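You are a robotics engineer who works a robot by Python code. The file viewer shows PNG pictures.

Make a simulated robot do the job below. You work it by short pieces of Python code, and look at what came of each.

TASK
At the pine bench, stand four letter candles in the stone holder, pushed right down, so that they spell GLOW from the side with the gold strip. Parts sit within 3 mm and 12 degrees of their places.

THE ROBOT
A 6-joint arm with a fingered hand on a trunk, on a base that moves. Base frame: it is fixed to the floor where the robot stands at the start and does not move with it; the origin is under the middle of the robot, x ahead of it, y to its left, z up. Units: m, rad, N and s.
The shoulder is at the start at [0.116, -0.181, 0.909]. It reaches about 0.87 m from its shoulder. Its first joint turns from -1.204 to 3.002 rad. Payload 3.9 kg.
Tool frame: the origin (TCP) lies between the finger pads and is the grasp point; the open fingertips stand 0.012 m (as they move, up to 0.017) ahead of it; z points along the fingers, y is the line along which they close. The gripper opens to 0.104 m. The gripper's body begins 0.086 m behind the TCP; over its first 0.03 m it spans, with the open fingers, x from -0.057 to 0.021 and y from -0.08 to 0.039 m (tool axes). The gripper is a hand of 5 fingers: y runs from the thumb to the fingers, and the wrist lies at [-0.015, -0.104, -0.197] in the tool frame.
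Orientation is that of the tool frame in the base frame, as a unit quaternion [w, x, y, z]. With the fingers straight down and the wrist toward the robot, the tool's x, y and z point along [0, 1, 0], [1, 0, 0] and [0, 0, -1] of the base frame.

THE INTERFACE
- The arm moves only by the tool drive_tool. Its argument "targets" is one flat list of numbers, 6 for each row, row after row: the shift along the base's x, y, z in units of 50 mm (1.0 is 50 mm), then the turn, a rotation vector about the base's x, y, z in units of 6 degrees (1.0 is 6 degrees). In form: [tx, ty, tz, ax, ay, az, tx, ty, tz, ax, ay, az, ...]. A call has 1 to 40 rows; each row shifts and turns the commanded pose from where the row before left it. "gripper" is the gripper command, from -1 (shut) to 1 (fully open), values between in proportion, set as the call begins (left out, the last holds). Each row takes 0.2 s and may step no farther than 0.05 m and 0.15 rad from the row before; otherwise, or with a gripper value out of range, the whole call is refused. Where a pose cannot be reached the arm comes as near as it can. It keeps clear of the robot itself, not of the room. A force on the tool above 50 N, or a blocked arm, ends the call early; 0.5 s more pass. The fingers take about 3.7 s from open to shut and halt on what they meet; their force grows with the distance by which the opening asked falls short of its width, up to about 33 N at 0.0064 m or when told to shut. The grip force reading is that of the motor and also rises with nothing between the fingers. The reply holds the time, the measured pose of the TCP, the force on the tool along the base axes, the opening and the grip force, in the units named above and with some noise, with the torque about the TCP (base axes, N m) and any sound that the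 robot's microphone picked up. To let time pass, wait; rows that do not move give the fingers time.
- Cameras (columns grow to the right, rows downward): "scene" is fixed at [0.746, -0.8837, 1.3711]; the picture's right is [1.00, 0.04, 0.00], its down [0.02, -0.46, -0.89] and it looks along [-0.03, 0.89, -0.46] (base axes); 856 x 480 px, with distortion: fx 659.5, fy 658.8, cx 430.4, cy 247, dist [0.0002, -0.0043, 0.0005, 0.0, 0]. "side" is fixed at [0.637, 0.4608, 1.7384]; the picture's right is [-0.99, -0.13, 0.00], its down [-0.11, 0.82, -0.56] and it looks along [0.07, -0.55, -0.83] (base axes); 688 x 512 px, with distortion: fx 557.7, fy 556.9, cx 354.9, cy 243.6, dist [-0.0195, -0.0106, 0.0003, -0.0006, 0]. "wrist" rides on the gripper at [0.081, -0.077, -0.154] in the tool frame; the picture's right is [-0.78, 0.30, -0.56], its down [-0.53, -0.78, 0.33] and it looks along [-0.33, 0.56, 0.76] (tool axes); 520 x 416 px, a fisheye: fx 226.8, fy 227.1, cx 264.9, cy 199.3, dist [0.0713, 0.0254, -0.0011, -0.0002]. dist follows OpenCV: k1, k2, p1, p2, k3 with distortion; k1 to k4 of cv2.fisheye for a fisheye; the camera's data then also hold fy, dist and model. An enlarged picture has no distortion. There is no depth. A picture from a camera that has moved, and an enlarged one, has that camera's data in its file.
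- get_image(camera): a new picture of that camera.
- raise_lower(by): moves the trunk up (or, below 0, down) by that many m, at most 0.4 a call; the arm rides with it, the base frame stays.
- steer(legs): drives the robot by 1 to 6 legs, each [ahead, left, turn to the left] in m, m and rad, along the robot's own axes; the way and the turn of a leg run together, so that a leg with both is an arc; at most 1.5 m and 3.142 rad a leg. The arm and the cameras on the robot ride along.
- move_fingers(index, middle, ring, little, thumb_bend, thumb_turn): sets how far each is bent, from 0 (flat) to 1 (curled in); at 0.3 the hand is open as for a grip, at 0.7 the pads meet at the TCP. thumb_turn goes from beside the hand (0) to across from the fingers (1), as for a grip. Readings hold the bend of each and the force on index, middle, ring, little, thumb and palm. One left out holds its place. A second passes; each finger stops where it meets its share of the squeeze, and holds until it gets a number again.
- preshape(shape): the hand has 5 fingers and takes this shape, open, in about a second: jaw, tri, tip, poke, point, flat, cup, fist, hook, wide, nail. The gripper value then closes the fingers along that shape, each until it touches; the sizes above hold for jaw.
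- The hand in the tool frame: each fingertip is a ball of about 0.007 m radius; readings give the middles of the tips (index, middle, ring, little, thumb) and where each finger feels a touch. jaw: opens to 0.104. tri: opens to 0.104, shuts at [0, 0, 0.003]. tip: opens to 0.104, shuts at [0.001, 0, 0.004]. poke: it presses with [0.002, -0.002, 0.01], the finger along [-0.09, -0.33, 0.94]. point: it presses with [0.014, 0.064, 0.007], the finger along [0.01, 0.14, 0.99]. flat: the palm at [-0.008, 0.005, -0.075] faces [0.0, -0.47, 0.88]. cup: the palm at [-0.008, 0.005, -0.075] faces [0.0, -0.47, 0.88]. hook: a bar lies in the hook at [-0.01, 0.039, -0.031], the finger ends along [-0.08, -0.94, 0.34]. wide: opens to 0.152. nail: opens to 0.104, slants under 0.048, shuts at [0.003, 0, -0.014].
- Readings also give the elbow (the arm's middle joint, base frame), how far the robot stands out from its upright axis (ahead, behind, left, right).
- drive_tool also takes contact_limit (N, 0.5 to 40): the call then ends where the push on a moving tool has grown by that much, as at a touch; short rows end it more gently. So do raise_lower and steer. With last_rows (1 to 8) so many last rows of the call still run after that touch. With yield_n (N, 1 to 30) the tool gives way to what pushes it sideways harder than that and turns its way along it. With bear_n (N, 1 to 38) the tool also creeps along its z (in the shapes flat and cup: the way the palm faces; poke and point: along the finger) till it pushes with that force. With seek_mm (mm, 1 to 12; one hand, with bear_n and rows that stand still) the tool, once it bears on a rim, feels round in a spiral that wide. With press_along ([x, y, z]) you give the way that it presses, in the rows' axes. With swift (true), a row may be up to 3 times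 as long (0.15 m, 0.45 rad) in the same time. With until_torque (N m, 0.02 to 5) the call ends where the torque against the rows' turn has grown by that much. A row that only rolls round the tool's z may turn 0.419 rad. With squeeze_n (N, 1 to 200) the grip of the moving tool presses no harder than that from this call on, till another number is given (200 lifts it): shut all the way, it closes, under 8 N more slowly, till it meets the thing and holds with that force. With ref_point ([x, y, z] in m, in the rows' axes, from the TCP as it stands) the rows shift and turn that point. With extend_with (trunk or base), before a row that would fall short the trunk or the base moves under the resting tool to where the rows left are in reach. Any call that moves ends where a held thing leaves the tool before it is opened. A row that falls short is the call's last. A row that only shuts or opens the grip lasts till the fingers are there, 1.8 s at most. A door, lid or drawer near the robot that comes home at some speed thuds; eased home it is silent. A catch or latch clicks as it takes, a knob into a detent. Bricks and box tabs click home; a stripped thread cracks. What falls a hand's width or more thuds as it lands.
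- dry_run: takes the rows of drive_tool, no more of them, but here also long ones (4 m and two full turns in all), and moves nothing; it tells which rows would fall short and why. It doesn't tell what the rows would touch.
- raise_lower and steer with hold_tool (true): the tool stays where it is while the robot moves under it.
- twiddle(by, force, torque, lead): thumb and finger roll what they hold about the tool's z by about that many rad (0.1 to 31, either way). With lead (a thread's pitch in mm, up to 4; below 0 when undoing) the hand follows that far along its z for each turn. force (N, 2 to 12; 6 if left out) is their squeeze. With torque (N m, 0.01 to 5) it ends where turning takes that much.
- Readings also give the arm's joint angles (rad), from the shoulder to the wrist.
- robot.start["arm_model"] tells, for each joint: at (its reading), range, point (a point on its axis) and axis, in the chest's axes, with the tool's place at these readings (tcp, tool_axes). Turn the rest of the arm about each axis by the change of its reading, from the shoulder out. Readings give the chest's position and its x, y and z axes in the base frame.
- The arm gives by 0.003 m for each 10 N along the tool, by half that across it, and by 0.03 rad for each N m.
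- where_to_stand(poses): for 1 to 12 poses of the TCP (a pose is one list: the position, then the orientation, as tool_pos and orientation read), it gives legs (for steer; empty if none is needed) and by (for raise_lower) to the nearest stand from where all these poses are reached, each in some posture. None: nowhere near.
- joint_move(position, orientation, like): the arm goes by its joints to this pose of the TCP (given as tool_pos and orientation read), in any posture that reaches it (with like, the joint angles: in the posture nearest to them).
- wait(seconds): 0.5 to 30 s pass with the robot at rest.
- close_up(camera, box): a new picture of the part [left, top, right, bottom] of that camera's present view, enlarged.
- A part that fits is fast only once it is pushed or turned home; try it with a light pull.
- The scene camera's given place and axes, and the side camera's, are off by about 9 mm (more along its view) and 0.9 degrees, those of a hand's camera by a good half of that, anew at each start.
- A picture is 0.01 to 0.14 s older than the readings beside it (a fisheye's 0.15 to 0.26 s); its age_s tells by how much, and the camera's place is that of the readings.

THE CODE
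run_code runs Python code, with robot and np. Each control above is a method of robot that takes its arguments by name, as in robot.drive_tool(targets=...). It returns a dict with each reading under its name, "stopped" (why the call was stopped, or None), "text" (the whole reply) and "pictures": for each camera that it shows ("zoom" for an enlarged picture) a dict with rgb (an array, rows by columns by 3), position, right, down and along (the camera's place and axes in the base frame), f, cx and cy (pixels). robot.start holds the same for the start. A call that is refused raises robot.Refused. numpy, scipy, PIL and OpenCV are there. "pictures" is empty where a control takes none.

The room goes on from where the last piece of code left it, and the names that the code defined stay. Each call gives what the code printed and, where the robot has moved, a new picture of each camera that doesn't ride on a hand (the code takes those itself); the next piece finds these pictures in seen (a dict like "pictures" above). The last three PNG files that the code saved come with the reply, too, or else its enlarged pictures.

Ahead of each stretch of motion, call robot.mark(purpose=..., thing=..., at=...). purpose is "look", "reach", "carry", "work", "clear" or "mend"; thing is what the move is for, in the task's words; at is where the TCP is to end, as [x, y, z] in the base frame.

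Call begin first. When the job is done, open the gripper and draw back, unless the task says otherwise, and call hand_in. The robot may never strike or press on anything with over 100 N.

Request:
begin()

```text
The code runs in /workdir/runs/start0.
t: 0.0
tool_pos: [0.5291, -0.4739, 1.0648]
orientation: [-0.001, 0.707, 0.707, 0.0]
contact_force: [0.1, 0.0, 0.7]
ft_torque: [0.0, -0.02, -0.02]
grip_width: 0.1038
grip_force: 0.1
shape: jaw
bend: [0.3, 0.3, 0.3, 0.3, 0.3, 0.97]
finger forces: [0.0, 0.0, 0.1, 0.0, 0.0, 0.0]
fingertips: [[0.0057, 0.058, 0.0038], [-0.0105, 0.0592, 0.0041], [-0.0287, 0.0591, 0.0], [-0.0436, 0.0572, -0.0185], [-0.0003, -0.0586, 0.0013]]
joint angles: [0.435, 2.548, 0.0, 1.325, 2.621, -1.141, -0.15]
elbow: [0.1412, -0.3651, 1.182]
trunk travel left (down, up): [-0.052, 0.405]
robot x, y, heading: [0.0024, -0.0016, 0.001]
stands out: [0.606, 0.284, 0.284, 0.537]
chest position: [0.0828, -0.0031, 0.9245]
chest axes: [[0.9103, 0.0015, -0.4139], [0.0, 1.0, 0.0035], [0.4139, -0.0032, 0.9103]]
at 0 s; pictures: scene, side
```

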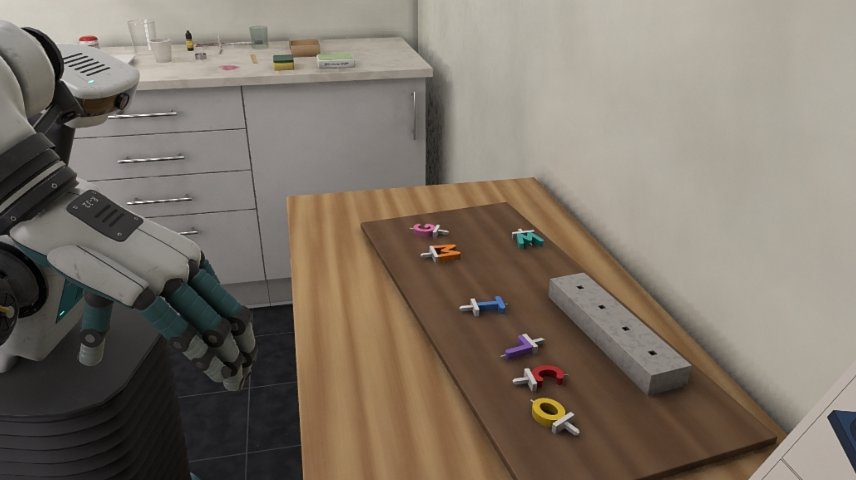

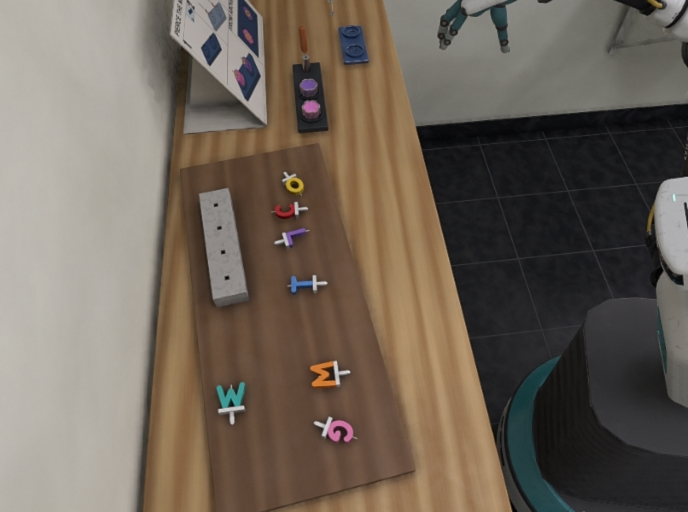

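```python
import json
print({k:(v if k!='pictures' else None) for k,v in robot.start.items()})
for k,p in robot.start['pictures'].items():
    print(k,{a:b for a,b in p.items() if a!='rgb'})
from PIL import Image
r=robot.close_up(camera='side',box=[170,150,370,320]); Z1=r['pictures']['zoom']
print({a:b for a,b in Z1.items() if a!='rgb'}, Z1['rgb'].shape)
r=robot.close_up(camera='side',box=[190,330,390,480]); Z2=r['pictures']['zoom']
r=robot.close_up(camera='scene',box=[440,250,720,450]); Z3=r['pictures']['zoom']
```

```text
{'stopped': None, 'text': 't: 0.0\ntool_pos: [0.5291, -0.4739, 1.0648]\norientation: [-0.001, 0.707, 0.707, 0.0]\ncontact_force: [0.1, 0.0, 0.7]\nft_torque: [0.0, -0.02, -0.02]\ngrip_width: 0.1038\ngrip_force: 0.1\nshape: jaw\nbend: [0.3, 0.3, 0.3, 0.3, 0.3, 0.97]\nfinger forces: [0.0, 0.0, 0.1, 0.0, 0.0, 0.0]\nfingertips: [[0.0057, 0.058, 0.0038], [-0.0105, 0.0592, 0.0041], [-0.0287, 0.0591, 0.0], [-0.0436, 0.0572, -0.0185], [-0.0003, -0.0586, 0.0013]]\njoint angles: [0.435, 2.548, 0.0, 1.325, 2.621, -1.141, -0.15]\nelbow: [0.1412, -0.3651, 1.182]\ntrunk travel left (down, up): [-0.052, 0.405]\nrobot x, y, heading: [0.0024, -0.0016, 0.001]\nstands out: [0.606, 0.284, 0.284, 0.537]\nchest position: [0.0828, -0.0031, 0.9245]\nchest axes: [[0.9103, 0.0015, -0.4139], [0.0, 1.0, 0.0035], [0.4139, -0.0032, 0.9103]]', 't': 0.0, 'tool_pos': [0.5291, -0.4739, 1.0648], 'orientation': [-0.001, 0.707, 0.707, 0.0], 'contact_force': [0.1, 0.0, 0.7], 'ft_torque': [0.0, -0.02, -0.02], 'grip_width': 0.1038, 'grip_force': 0.1, 'shape': 'jaw', 'bend': [0.3, 0.3, 0.3, 0.3, 0.3, 0.97], 'finger forces': [0.0, 0.0, 0.1, 0.0, 0.0, 0.0], 'fingertips': [[0.0057, 0.058, 0.0038], [-0.0105, 0.0592, 0.0041], [-0.0287, 0.0591, 0.0], [-0.0436, 0.0572, -0.0185], [-0.0003, -0.0586,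 0.0013]], 'joint angles': [0.435, 2.548, 0.0, 1.325, 2.621, -1.141, -0.15], 'elbow': [0.1412, -0.3651, 1.182], 'trunk travel left (down, up)': [-0.052, 0.405], 'robot x, y, heading': [0.0024, -0.0016, 0.001], 'stands out': [0.606, 0.284, 0.284, 0.537], 'chest position': [0.0828, -0.0031, 0.9245], 'chest axes': [[0.9103, 0.0015, -0.4139], [0.0, 1.0, 0.0035], [0.4139, -0.0032, 0.9103]], 'pictures': None, 'arm_model': {'at': [0.43406, 2.54818, 0.0, 1.32488, 2.62201, -1.14127, -0.15045], 'range': [[-1.15192, 2.96706], [-0.40143, 2.56563], [0.0, 0.0], [0.03491, 2.51327], [-2.86234, 2.86234], [-2.00713, 2.00713], [-3.00197, 3.00197]], 'point': [[0.0368, -0.1084, 0.0005], [0.0367, -0.1781, 0.0007], [0.0017, -0.2333, 0.0755], [-0.0527, -0.3622, 0.2625], [0.0075, -0.3914, 0.3389], [0.1663, -0.4804, 0.4535], [0.2147, -0.4808, 0.4273]], 'axis': [[-0.0015, -1.0, 0.0032], [-0.906, 0.0, -0.4232], [0.0, 0.0, 0.0], [-0.2355, 0.831, 0.504], [0.7931, -0.1354, 0.5939], [-0.0746, -0.9892, -0.126], [0.8799, -0.0058, -0.4752]], 'slides': [False, False, False, False, False, False, False], 'tcp': [0.3435, -0.4668, 0.3176], 'tool_axes': [[0.0034, 1.0, -0.006], [0.909, -0.0006, 0.4167], [0.4167, -0.0068, -0.909]]}}
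scene {'position': array([ 0.746 , -0.8837,  1.3711]), 'right': array([0.9993, 0.0368, 0.    ]), 'down': array([ 0.017 , -0.4611, -0.8872]), 'along': array([-0.0327,  0.8866, -0.4614]), 'f': 659.5, 'cx': 430.4, 'cy': 247.0, 'fy': 658.8, 'dist': array([ 0.0002, -0.0043,  0.0005,  0.    ,  0.    ]), 'model': 'radial', 'age_s': 0.121}
wrist {'position': array([ 0.4527, -0.3929,  1.219 ]), 'right': array([ 0.2965, -0.7755,  0.5575]), 'down': array([-0.776 , -0.5359, -0.3326]), 'along': array([ 0.5567, -0.3339, -0.7606]), 'f': 226.8, 'cx': 264.9, 'cy': 199.3, 'fy': 227.1, 'dist': array([ 0.0713,  0.0254, -0.0011, -0.0002]), 'model': 'fisheye', 'age_s': 0.256}
side {'position': array([0.637 , 0.4608, 1.7384]), 'right': array([-0.991 , -0.1339,  0.    ]), 'down': array([-0.111 ,  0.8217, -0.559 ]), 'along': array([ 0.0748, -0.554 , -0.8292]), 'f': 557.7, 'cx': 354.9, 'cy': 243.6, 'fy': 556.9, 'dist': array([-0.0195, -0.0106,  0.0003, -0.0006,  0.    ]), 'model': 'radial', 'age_s': 0.1}
{'position': array([0.637 , 0.4608, 1.7384]), 'right': array([-0.991 , -0.1339,  0.    ]), 'down': array([-0.111 ,  0.8217, -0.559 ]), 'along': array([ 0.0748, -0.554 , -0.8292]), 'f': 1666.0, 'cx': 598.1, 'cy': 280.7, 'age_s': 0.1} (510, 688, 3)
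at 0 s; pictures: 002_zoom.png, 003_zoom.png, 004_zoom.png
```

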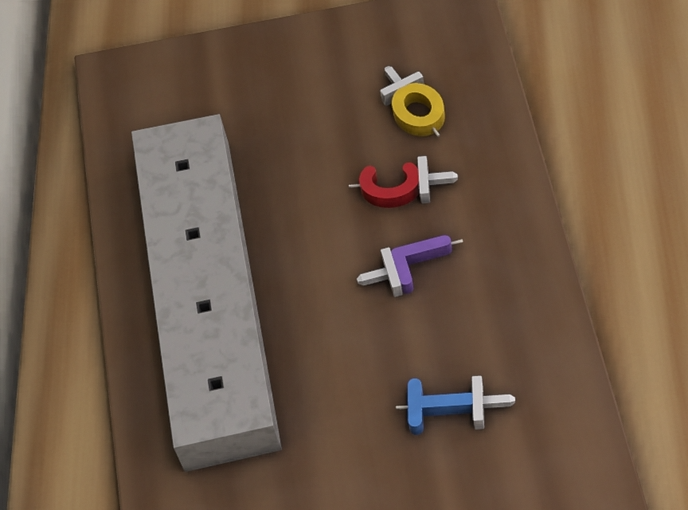

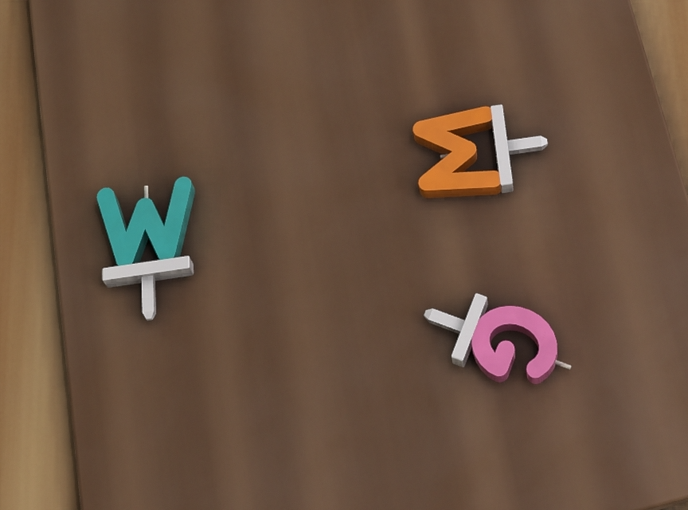

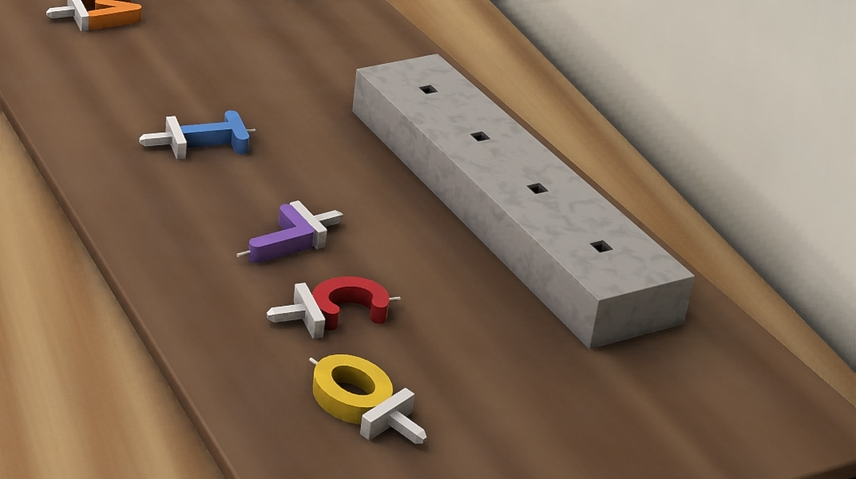

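```python
def save(p,name,scale=1):
    im=Image.fromarray(p['rgb'])
    if scale!=1: im=im.resize((int(im.width*scale),int(im.height*scale)),Image.LANCZOS)
    im.save(name)
r=robot.close_up(camera='side',box=[160,180,290,310]); HS=r['pictures']['zoom']
r=robot.close_up(camera='scene',box=[530,265,710,400]); HC=r['pictures']['zoom']
w=robot.get_image(camera='wrist')['pictures']['wrist']; W0=w
save(HS,'hs.png',1.5); save(HC,'hc.png',1.5); save(w,'w.png',2)
```

```text
at 0 s; pictures: hs.png, hc.png, w.png
```

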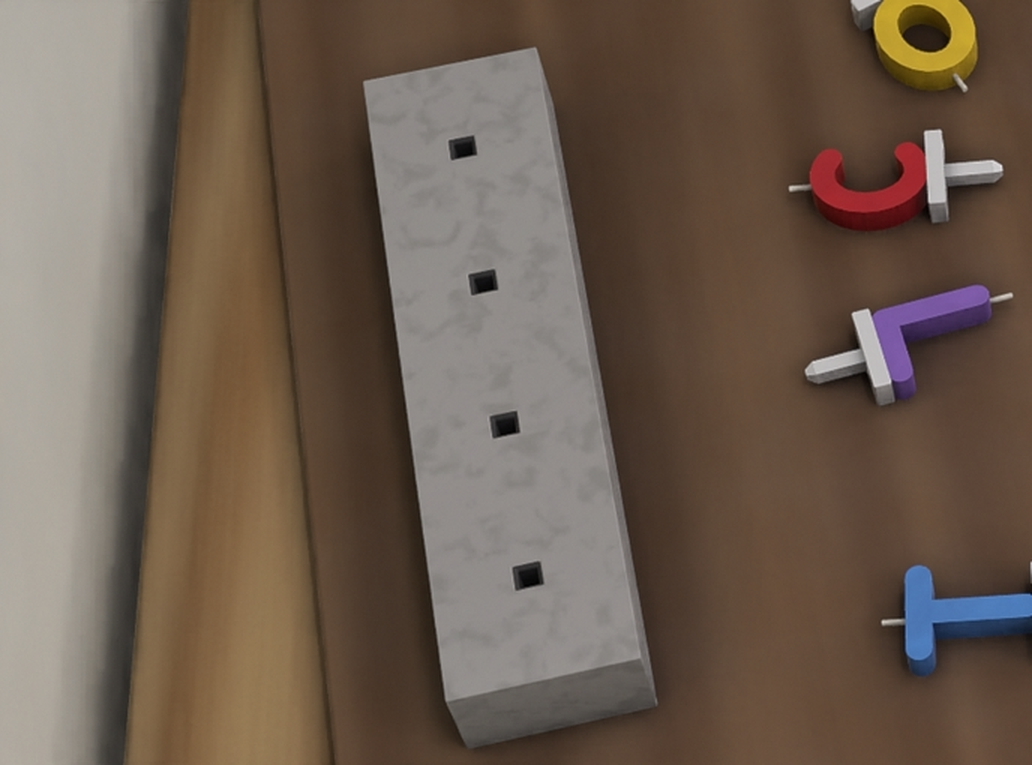

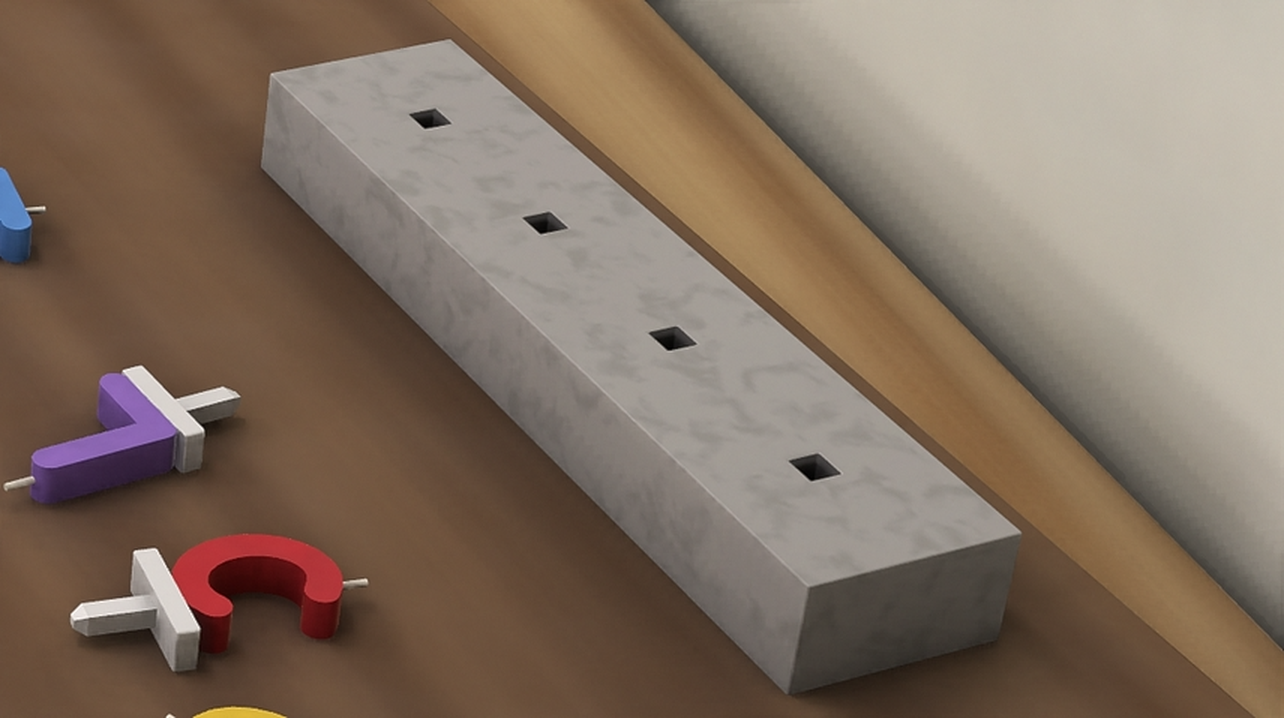

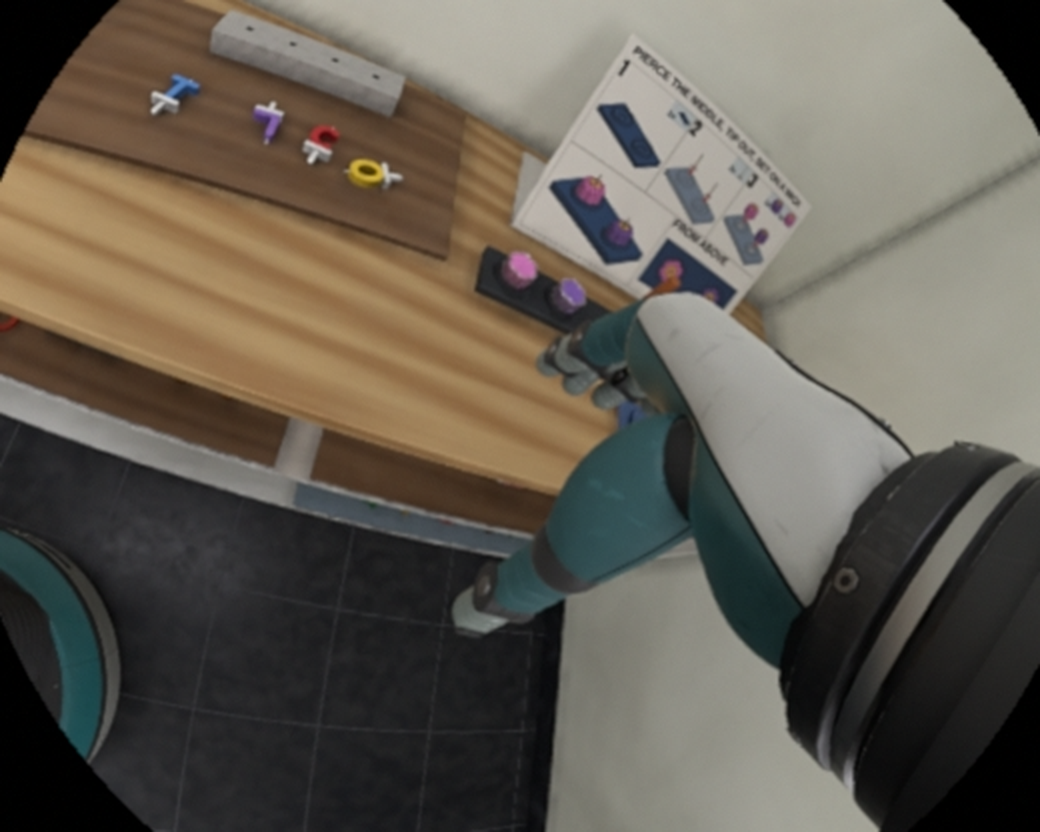

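```python
def zoom(cam,c,hw):
    p=robot.close_up(camera=cam,box=[c[0]-hw,c[1]-hw*0.75,c[0]+hw,c[1]+hw*0.75])['pictures']['zoom']
    return p
ZS={};ZC={}
for n,c in dict(G=(337,430),L=(292,238),O=(293,184),W=(231,402)).items():
    ZS[n]=zoom('side',c,40)
for n,c in dict(G=(428,231),L=(522,346),O=(553,416),W=(528,238)).items():
    ZC[n]=zoom('scene',c,40)
for n in 'GLOW': print(n,ZS[n]['rgb'].shape,ZS[n]['f'],ZC[n]['rgb'].shape,ZC[n]['f'])
def tile(ims,cols):
    h=max(i.shape[0] for i in ims);w=max(i.shape[1] for i in ims)
    rows=(len(ims)+cols-1)//cols
    o=np.zeros((h*rows,w*cols,3),np.uint8)
    for k,i in enumerate(ims):
        o[(k//cols)*h:(k//cols)*h+i.shape[0],(k%cols)*w:(k%cols)*w+i.shape[1]]=i
    return o
Image.fromarray(tile([ZS[n]['rgb'] for n in 'GLOW'],2)).save('a.png')
Image.fromarray(tile([ZC[n]['rgb'] for n in 'GLOW'],2)).save('b.png')
```

```text
G (510, 688, 3) 4694.4 (479, 856, 3) 5266.5
L (510, 688, 3) 4727.8 (479, 856, 3) 5266.5
O (510, 688, 3) 4721.1 (479, 856, 3) 5259.1
W (510, 688, 3) 4687.8 (479, 856, 3) 5259.1
at 0 s; pictures: a.png, b.png
```

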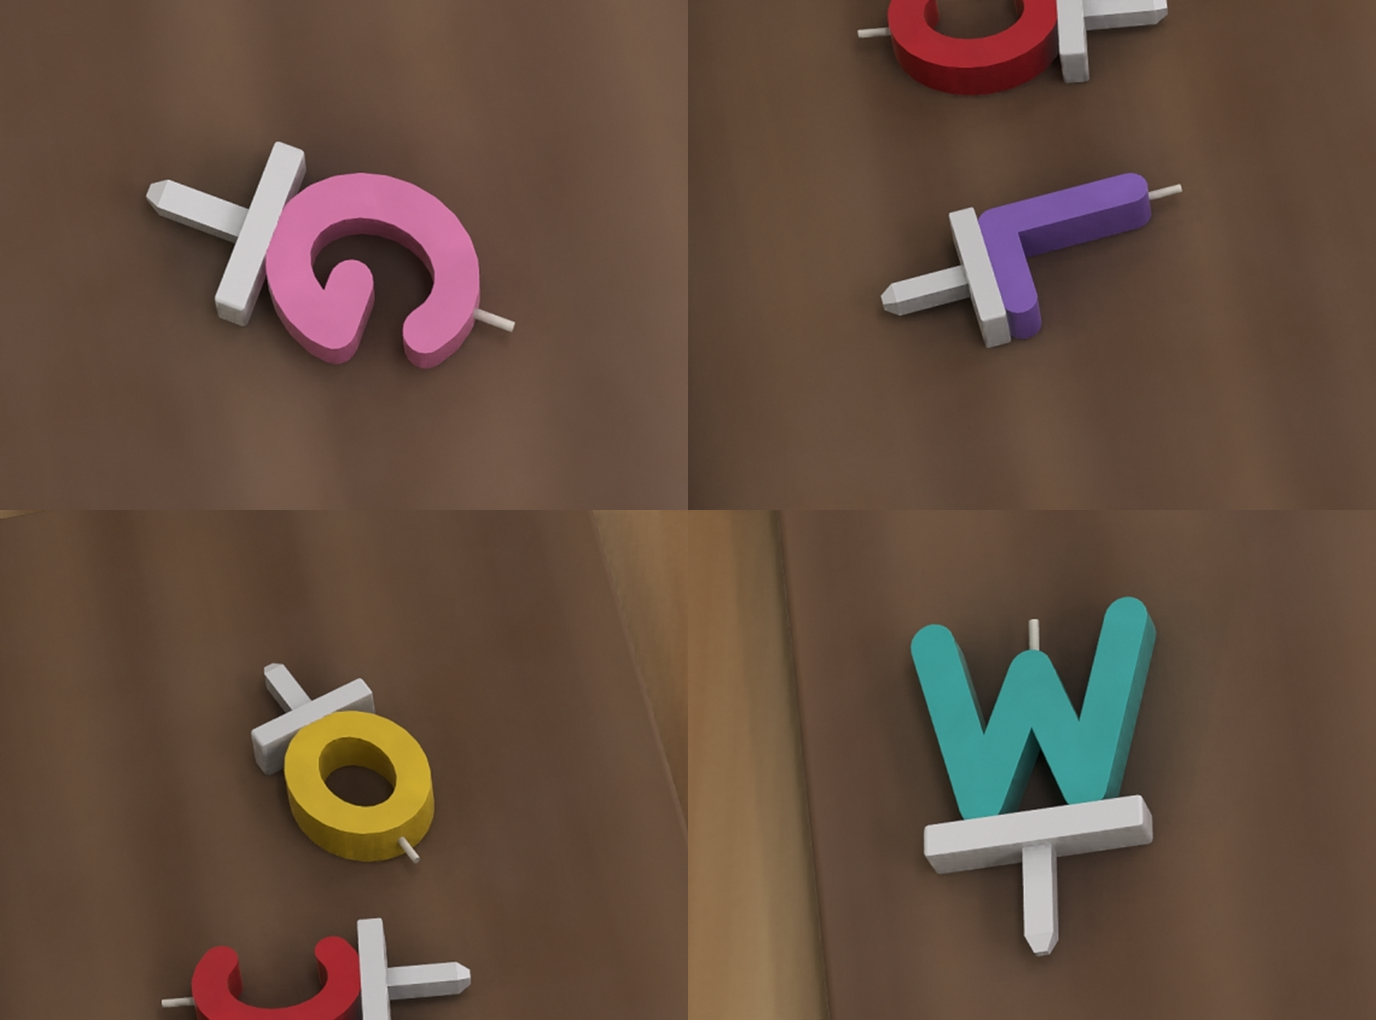

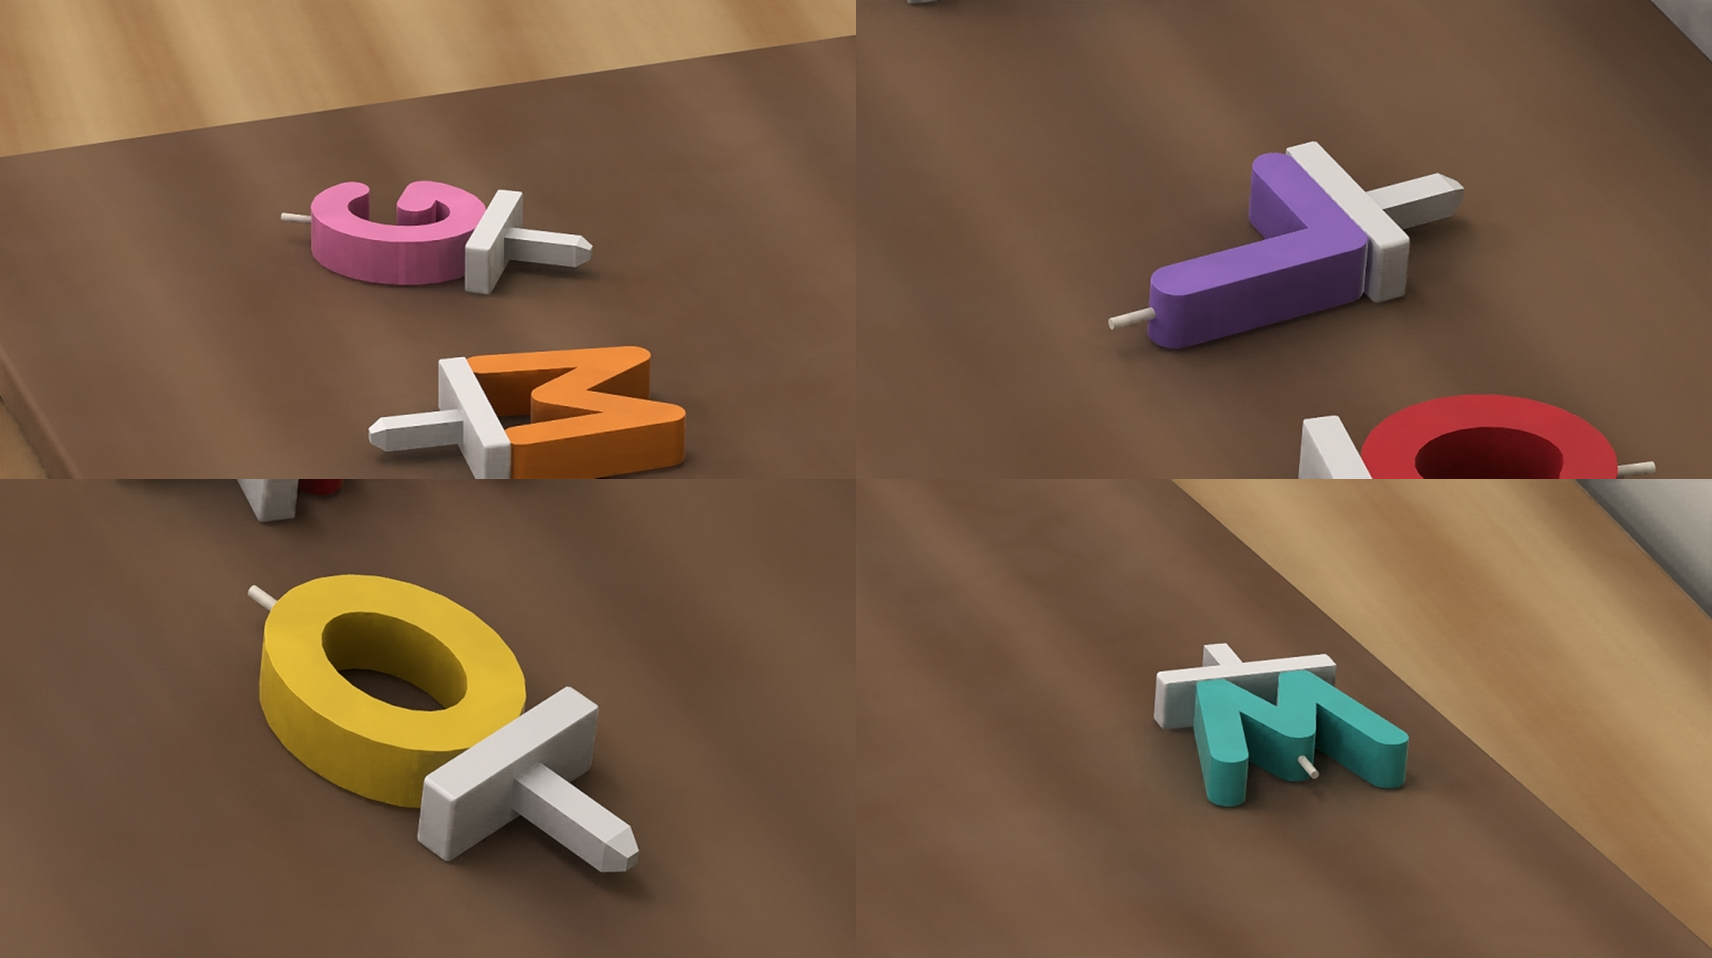

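```python
from scipy.spatial.transform import Rotation as Rot
from scipy.optimize import least_squares
import cv2
np.set_printoptions(precision=4,suppress=True,linewidth=150)
def camR(p): 
    M=np.array([p['right'],p['down'],p['along']]).T
    u,s,vt=np.linalg.svd(M); return u@vt
def norm_xy(p,uv):
    uv=np.array(uv,float)
    if p.get('model')=='fisheye':
        K=np.array([[p['f'],0,p['cx']],[0,p['fy'],p['cy']],[0,0,1]])
        return cv2.fisheye.undistortPoints(uv.reshape(1,1,2),K,np.array(p['dist'])).ravel()
    if p.get('model')=='radial':
        K=np.array([[p['f'],0,p['cx']],[0,p['fy'],p['cy']],[0,0,1]])
        return cv2.undistortPoints(uv.reshape(1,1,2),K,np.array(p['dist'])).ravel()
    return np.array([(uv[0]-p['cx'])/p['f'],(uv[1]-p['cy'])/p.get('fy',p['f'])])
def tri(rays):
    A=np.zeros((3,3));b=np.zeros(3)
    for o,d in rays:
        d=d/np.linalg.norm(d);M=np.eye(3)-np.outer(d,d);A+=M;b+=M@o
    X=np.linalg.solve(A,b)
    return X,[np.linalg.norm(np.cross(X-o,d/np.linalg.norm(d))) for o,d in rays]
def ray0(p,uv):
    x=norm_xy(p,uv); return np.array(p['position']),camR(p)@np.array([x[0],x[1],1])
s=lambda u,v:((u+.5)/1.5-.5,(v+.5)/1.5-.5)
C={
'h1':((HS,s(462,148)),(HC,s(815,467))),
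'h2':((HS,s(483,282)),(HC,s(672.5,338))),
'h3':((HS,s(505,424)),(HC,s(545,223))),
'h4':((HS,s(528,576)),(HC,s(430,119))),
'c_far_m':((HS,s(364,81)),(HC,s(1021,533))),
'c_near_m':((HS,s(537,47)),(HC,s(807,586))),
'c_near_p':((HS,s(640,657)),(HC,s(271,73))),
'c_far_p':((HS,s(446,701)),(HC,s(451,39))),
'b_near_p':((HS,s(657,704)),(HC,s(261,166))),
'Gw':((ZS['G'],(513,327)),(ZC['G'],(282,216))),
'Gs':((ZS['G'],(149,193)),(ZC['G'],(591,247))),
'Lw':((ZS['L'],(1181-688,188)),(ZC['L'],(1111-856,324))),
'Ls':((ZS['L'],(884-688,299)),(ZC['L'],(1461-856,189))),
'Ow':((ZS['O'],(416,859-510)),(ZC['O'],(252,591-479))),
'Os':((ZS['O'],(270,667-510)),(ZC['O'],(633,859-479))),
'Ww':((ZS['W'],(1034-688,621-510)),(ZC['W'],(1315-856,774-479))),
}
P0={}
for k,v in C.items():
    X,e=tri([ray0(*o) for o in v]);P0[k]=X;print(k,X,np.array(e))
print(np.linalg.norm(P0['h1']-P0['h4'])/3)
hs=robot.close_up(camera='side',box=[425,0,535,80])['pictures']['zoom']
hc=robot.close_up(camera='scene',box=[60,280,280,400])['pictures']['zoom']
save(hs,'a.png',1.5);save(hc,'b.png',1.5)
wz=robot.close_up(camera='wrist',box=[60,0,230,120])['pictures']['zoom']; save(wz,'c.png',2)
print({a:b for a,b in wz.items() if a!='rgb'})
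```

```text
h1 [ 1.0057 -0.1828  0.8579] [0.0009 0.0009]
h2 [ 0.9835 -0.129   0.858 ] [0.0009 0.0009]
h3 [ 0.9614 -0.0753  0.8579] [0.0009 0.0009]
h4 [ 0.9394 -0.0212  0.8577] [0.0009 0.0009]
c_far_m [ 1.0474 -0.2069  0.8578] [0.001 0.001]
c_near_m [ 0.9917 -0.2293  0.8583] [0.0009 0.0009]
c_near_p [0.8975 0.0025 0.8581] [0.0008 0.0008]
c_far_p [0.9529 0.025  0.8577] [0.0012 0.0012]
b_near_p [0.8972 0.002  0.8268] [0.0007 0.0007]
Gw [0.6658 0.2258 0.8329] [0.0006 0.0006]
Gs [0.7382 0.2105 0.8336] [0.0008 0.0008]
Lw [ 0.8129 -0.1643  0.8328] [0.0004 0.0004]
Ls [ 0.8756 -0.1239  0.8331] [0.0008 0.0008]
Ow [ 0.8455 -0.2504  0.8328] [0.0002 0.0002]
Os [ 0.8941 -0.3066  0.833 ] [0.0006 0.0006]
Ww [0.8872 0.1666 0.8317] [0.0011 0.0011]
0.05820548908147177
{'position': array([ 0.4527, -0.3929,  1.219 ]), 'right': array([ 0.2965, -0.7755,  0.5575]), 'down': array([-0.776 , -0.5359, -0.3326]), 'along': array([ 0.5567, -0.3339, -0.7606]), 'f': 395.2, 'cx': 583.0, 'cy': 614.7, 'age_s': 0.256}
at 0 s; pictures: a.png, b.png, c.png
```

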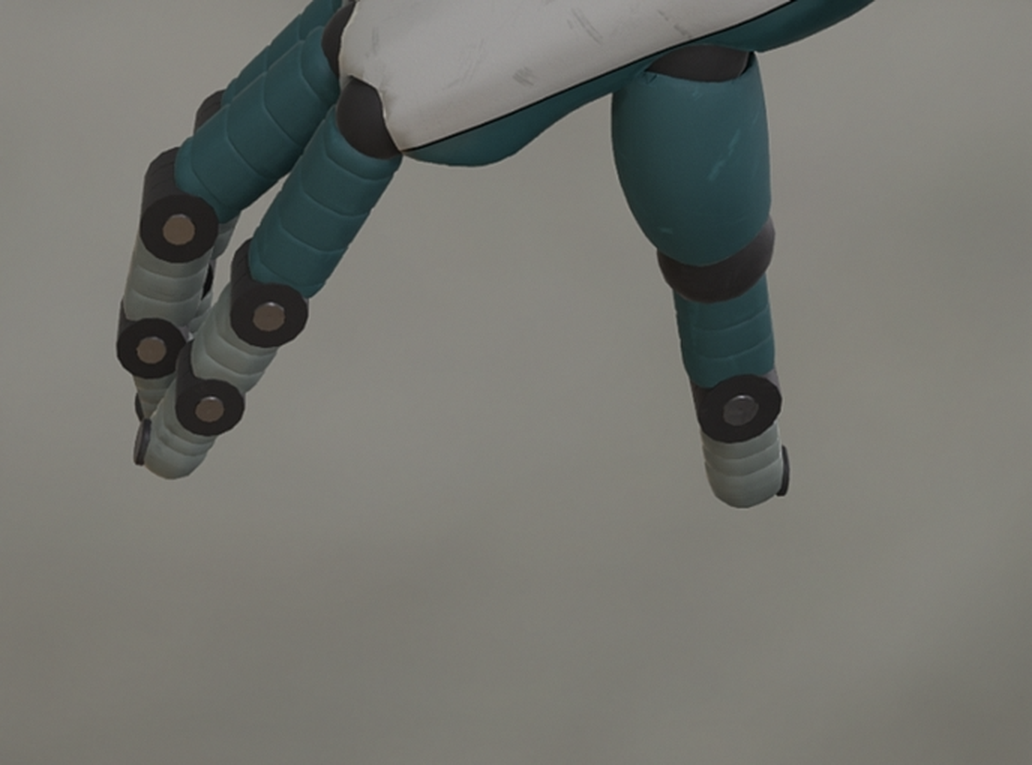

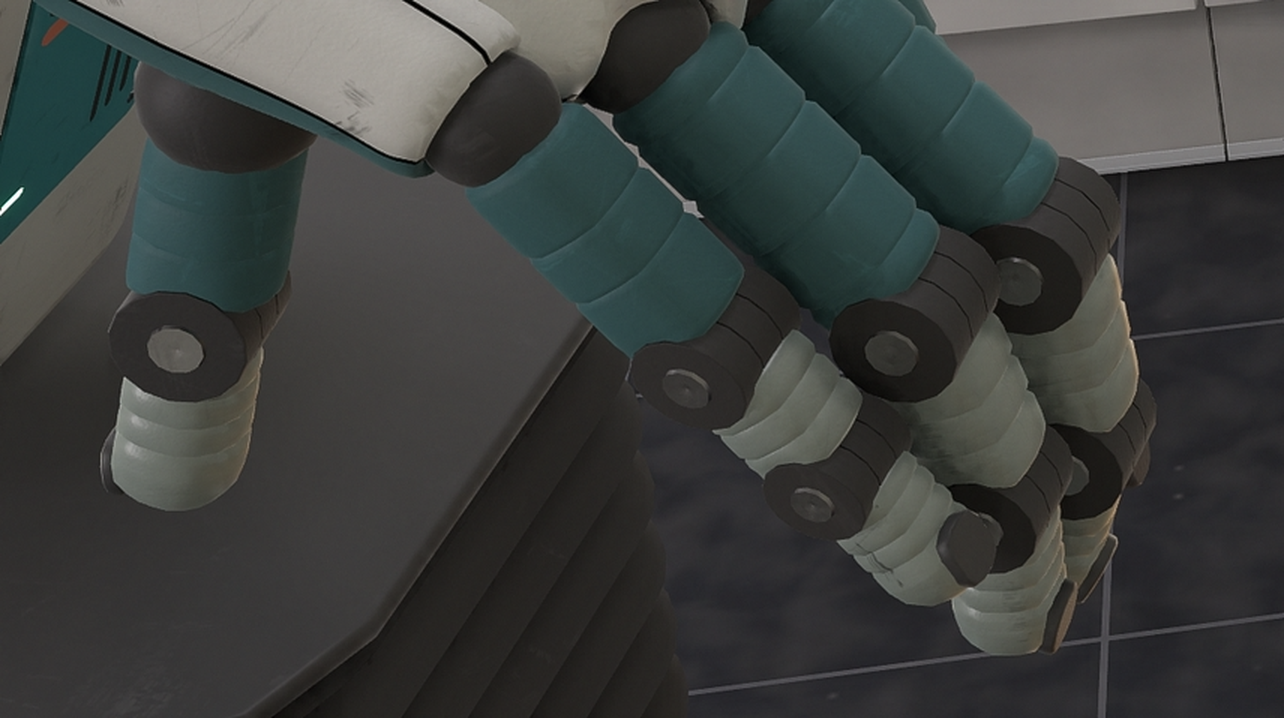

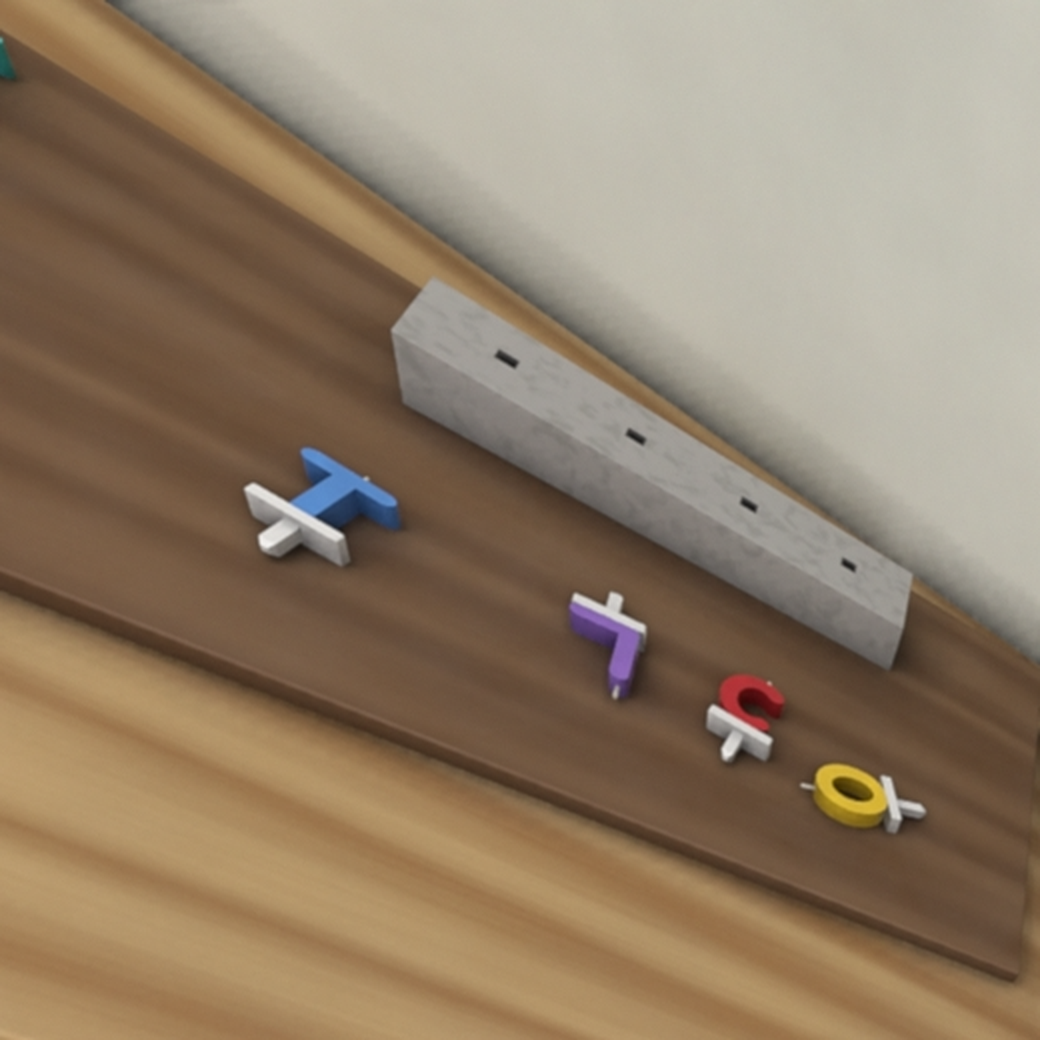

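```python
S0=robot.start['pictures']['side'];C0=robot.start['pictures']['scene']
def onz(p,uv,z):
    o,d=ray0(p,uv);return o+d*(z-o[2])/d[2]
for nm,p,pts,z in [('bench near side',S0,[(385,0),(510,512)],0.82),('bench far side',S0,[(176,110),(143,505)],0.82),('mat side',S0,[(319,144),(415,470),(180,168)],0.827),
  ('bench scene',C0,[(288,197),(303,478),(535,178),(785,430)],0.82),('mat scene',C0,[(361,222),(506,202),(776,439)],0.827)]:
    print(nm,[onz(p,q,z) for q in pts])
a=robot.close_up(camera='scene',box=[380,0,640,220])['pictures']['zoom'];WA=a
b=robot.close_up(camera='side',box=[0,0,400,300])['pictures']['zoom'];WB=b
save(a,'a.png',1.5);save(b,'b.png',1.5);save(C0,'c.png',2)
```

```text
bench near side [array([ 0.7468, -0.991 ,  0.82  ]), array([0.4226, 0.3   , 0.82  ])]
bench far side [array([ 1.1928, -0.4762,  0.82  ]), array([0.9743, 0.365 , 0.82  ])]
mat side [array([ 0.8351, -0.4047,  0.827 ]), array([0.57  , 0.2597, 0.827 ]), array([ 1.1227, -0.294 ,  0.827 ])]
bench scene [array([0.3967, 0.3941, 0.82  ]), array([ 0.5892, -0.3714,  0.82  ]), array([0.9316, 0.5234, 0.82  ]), array([ 1.1427, -0.2776,  0.82  ])]
mat scene [array([0.5698, 0.2614, 0.827 ]), array([0.8556, 0.3684, 0.827 ]), array([ 1.1209, -0.3005,  0.827 ])]
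at 0 s; pictures: a.png, b.png, c.png
```

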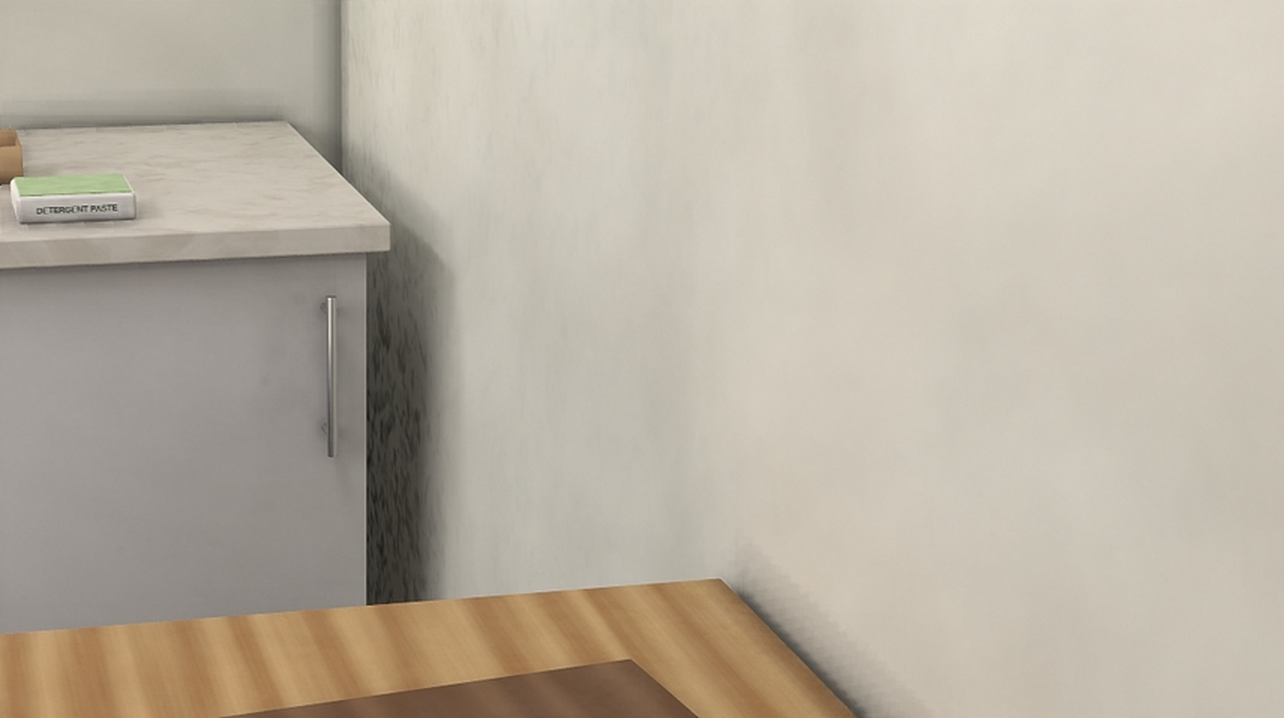

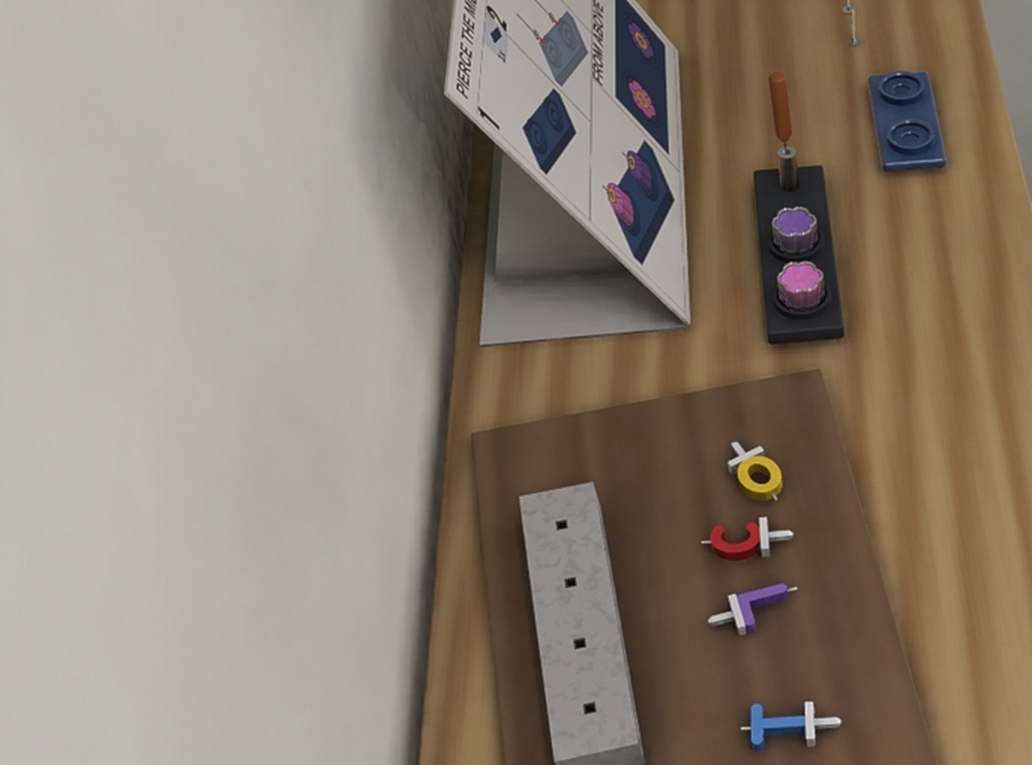

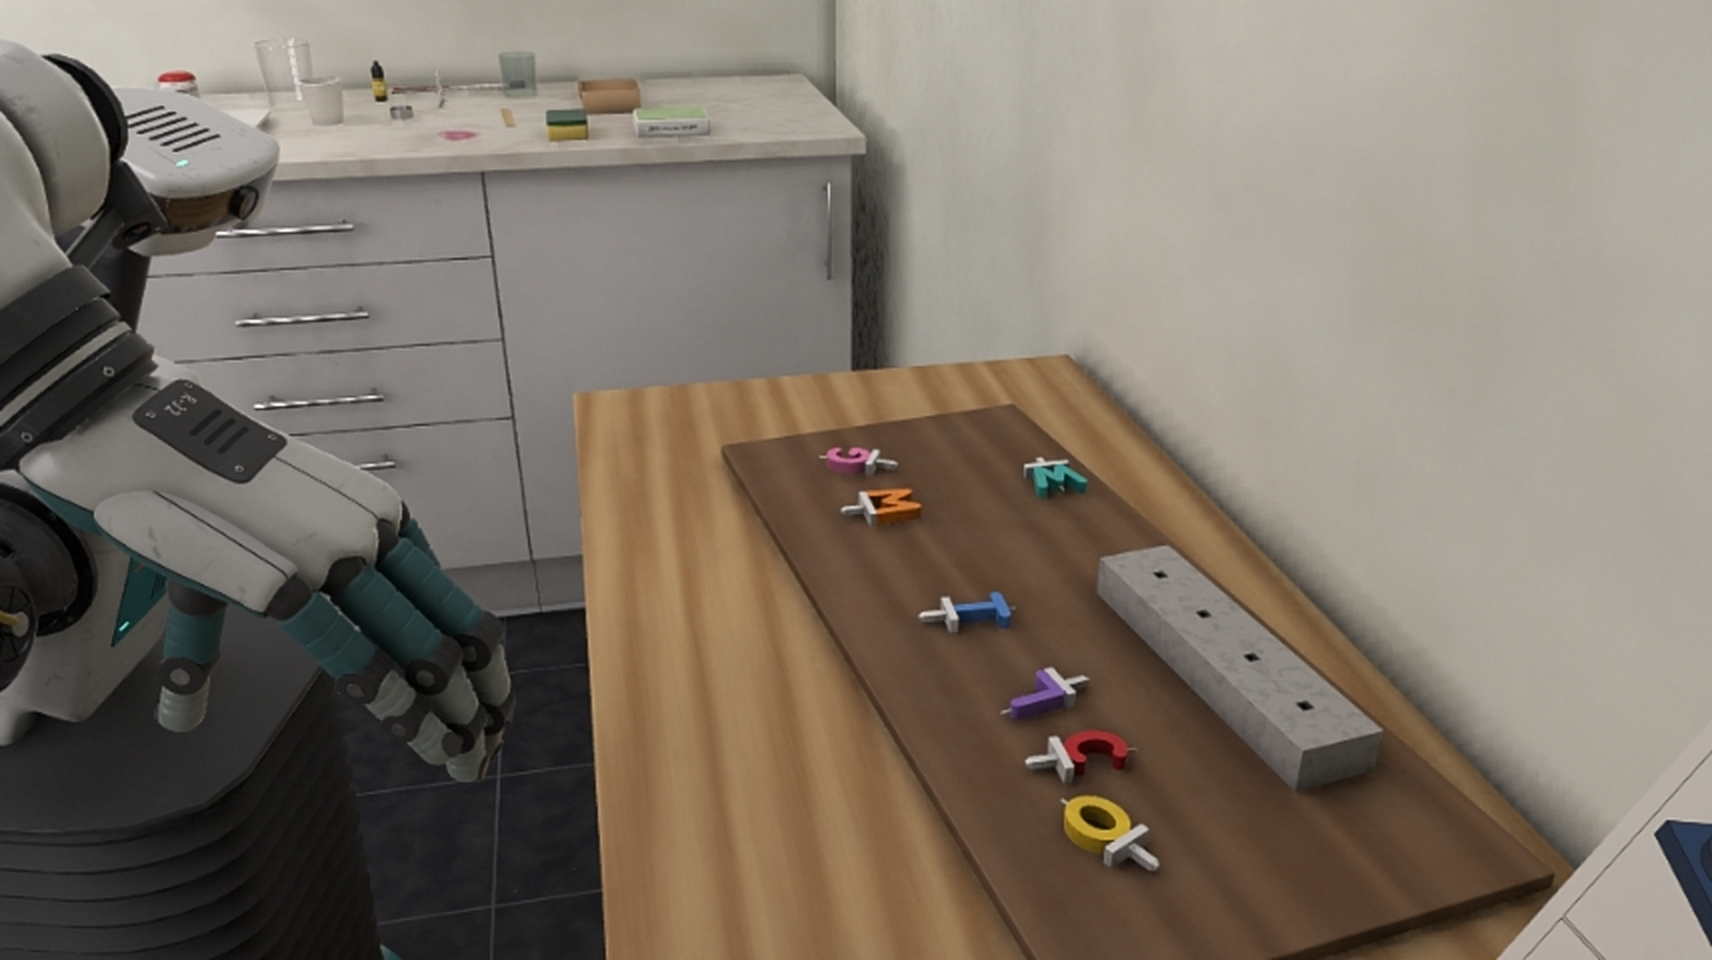

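```python
from PIL import ImageDraw
CORR={'side':np.zeros(6),'scene':np.zeros(6)}
def which(p):
    q=np.array(p['position'])
    if np.linalg.norm(q-[0.637,0.4608,1.7384])<1e-3: return 'side'
    if np.linalg.norm(q-[0.746,-0.8837,1.3711])<1e-3: return 'scene'
    return 'wrist'
CORR['wrist']=np.zeros(6)
def campose(p,corr=None):
    c=(corr or CORR)[which(p)];R=camR(p)
    return np.array(p['position'])+R@c[:3], R@Rot.from_rotvec(c[3:]).as_matrix()
def proj(p,X,corr=None):
    o,R=campose(p,corr);X=np.asarray(X,float);q=(X.reshape(-1,3)-o)@R
    x=q[:,:2]/q[:,2:]
    if p.get('model')=='fisheye':
        r=np.linalg.norm(q[:,:2],axis=1);th=np.arctan2(r,q[:,2]);k=p['dist']
        td=th*(1+k[0]*th**2+k[1]*th**4+k[2]*th**6+k[3]*th**8);x=q[:,:2]*(td/np.maximum(r,1e-9))[:,None]
    elif p.get('model')=='radial':
        k=p['dist'];r2=(x**2).sum(1);a,b=x[:,0],x[:,1];g=1+k[0]*r2+k[1]*r2**2+k[4]*r2**3
        x=np.stack([a*g+2*k[2]*a*b+k[3]*(r2+2*a*a),b*g+k[2]*(r2+2*b*b)+2*k[3]*a*b],1)
    uv=np.stack([x[:,0]*p['f']+p['cx'],x[:,1]*p.get('fy',p['f'])+p['cy']],1)
    return uv.reshape(X.shape[:-1]+(2,))
def ray(p,uv,corr=None):
    x=norm_xy(p,uv);o,R=campose(p,corr);return o,R@np.array([x[0],x[1],1])
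def onz(p,uv,z):
    o,d=ray(p,uv);return o+d*(z-o[2])/d[2]
def rect(p,o,a,b,ra=(-.035,.035),rb=(-.028,.062),sc=8000,grid=True):
    A=np.arange(ra[0],ra[1],1/sc);B=np.arange(rb[1],rb[0],-1/sc)
    X=o+A[None,:,None]*a+B[:,None,None]*b
    uv=proj(p,X).astype(np.float32)
    im=cv2.remap(p['rgb'],uv[...,0],uv[...,1],cv2.INTER_CUBIC)
    if grid:
        I=Image.fromarray(im);d=ImageDraw.Draw(I,'RGBA')
        for m in range(-200,200,5):
            col=(255,255,0,150) if m==0 else (255,255,255,70 if m%10==0 else 25)
            x=(m/1000-ra[0])*sc;d.line([x,0,x,I.height],fill=col)
            y=(rb[1]-m/1000)*sc;d.line([0,y,I.width,y],fill=col)
            if m%10==0: d.text((x+2,2),str(m));d.text((2,y),str(m))
        im=np.array(I)
    return im
# top face corners of base plates (spike side: left,right ; letter side: left,right) in side zooms
bp={'G':[(276,142),(216,301),(303,149),(243,309)],'L':[(949-688,212),(982-688,320),(973-688,207),(1006-688,315)],
'O':[(361,679-510),(251,732-510),(373,693-510),(262,747-510)],'W':[(925-688,853-510),(1144-688,822-510),(925-688,826-510),(1141-688,795-510)]}
CF={}
for n in 'GLOW':
    Q=np.array([onz(ZS[n],q,0.839) for q in bp[n]])
    a=(Q[1]-Q[0]+Q[3]-Q[2]);print(n,np.linalg.norm(a)/2,np.linalg.norm(Q[2]+Q[3]-Q[0]-Q[1])/2);a/=np.linalg.norm(a);b=np.cross([0,0,1],a)
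    CF[n]=((Q[0]+Q[1])/2,a,b);print(CF[n],np.degrees(np.arctan2(b[1],b[0])))
Image.fromarray(tile([rect(ZS[n],*CF[n]) for n in 'GLOW'],4)).save('a.png')
Image.fromarray(tile([rect(ZC[n],*CF[n]) for n in 'GLOW'],4)).save('b.png')
```

```text
G 0.03157140447399625 0.005331959616529314
(array([0.7177, 0.2147, 0.839 ]), array([0.2038, 0.979 , 0.    ]), array([-0.979 ,  0.2038,  0.    ])) 168.24334549945115
L 0.03174097448786078 0.00561697575388066
(array([ 0.8567, -0.1317,  0.839 ]), array([-0.4307,  0.9025,  0.    ]), array([-0.9025, -0.4307,  0.    ])) -154.48547610717176
O 0.03170314737357421 0.005712809680535113
(array([ 0.8802, -0.2902,  0.839 ]), array([0.7524, 0.6588, 0.    ]), array([-0.6588,  0.7524,  0.    ])) 131.20470778072252
W 0.041601839300436545 0.005309569046523575
(array([0.8729, 0.2108, 0.839 ]), array([-0.9613, -0.2754,  0.    ]), array([ 0.2754, -0.9613,  0.    ])) -74.01365193854483
at 0 s; pictures: none, as the robot has not moved
```

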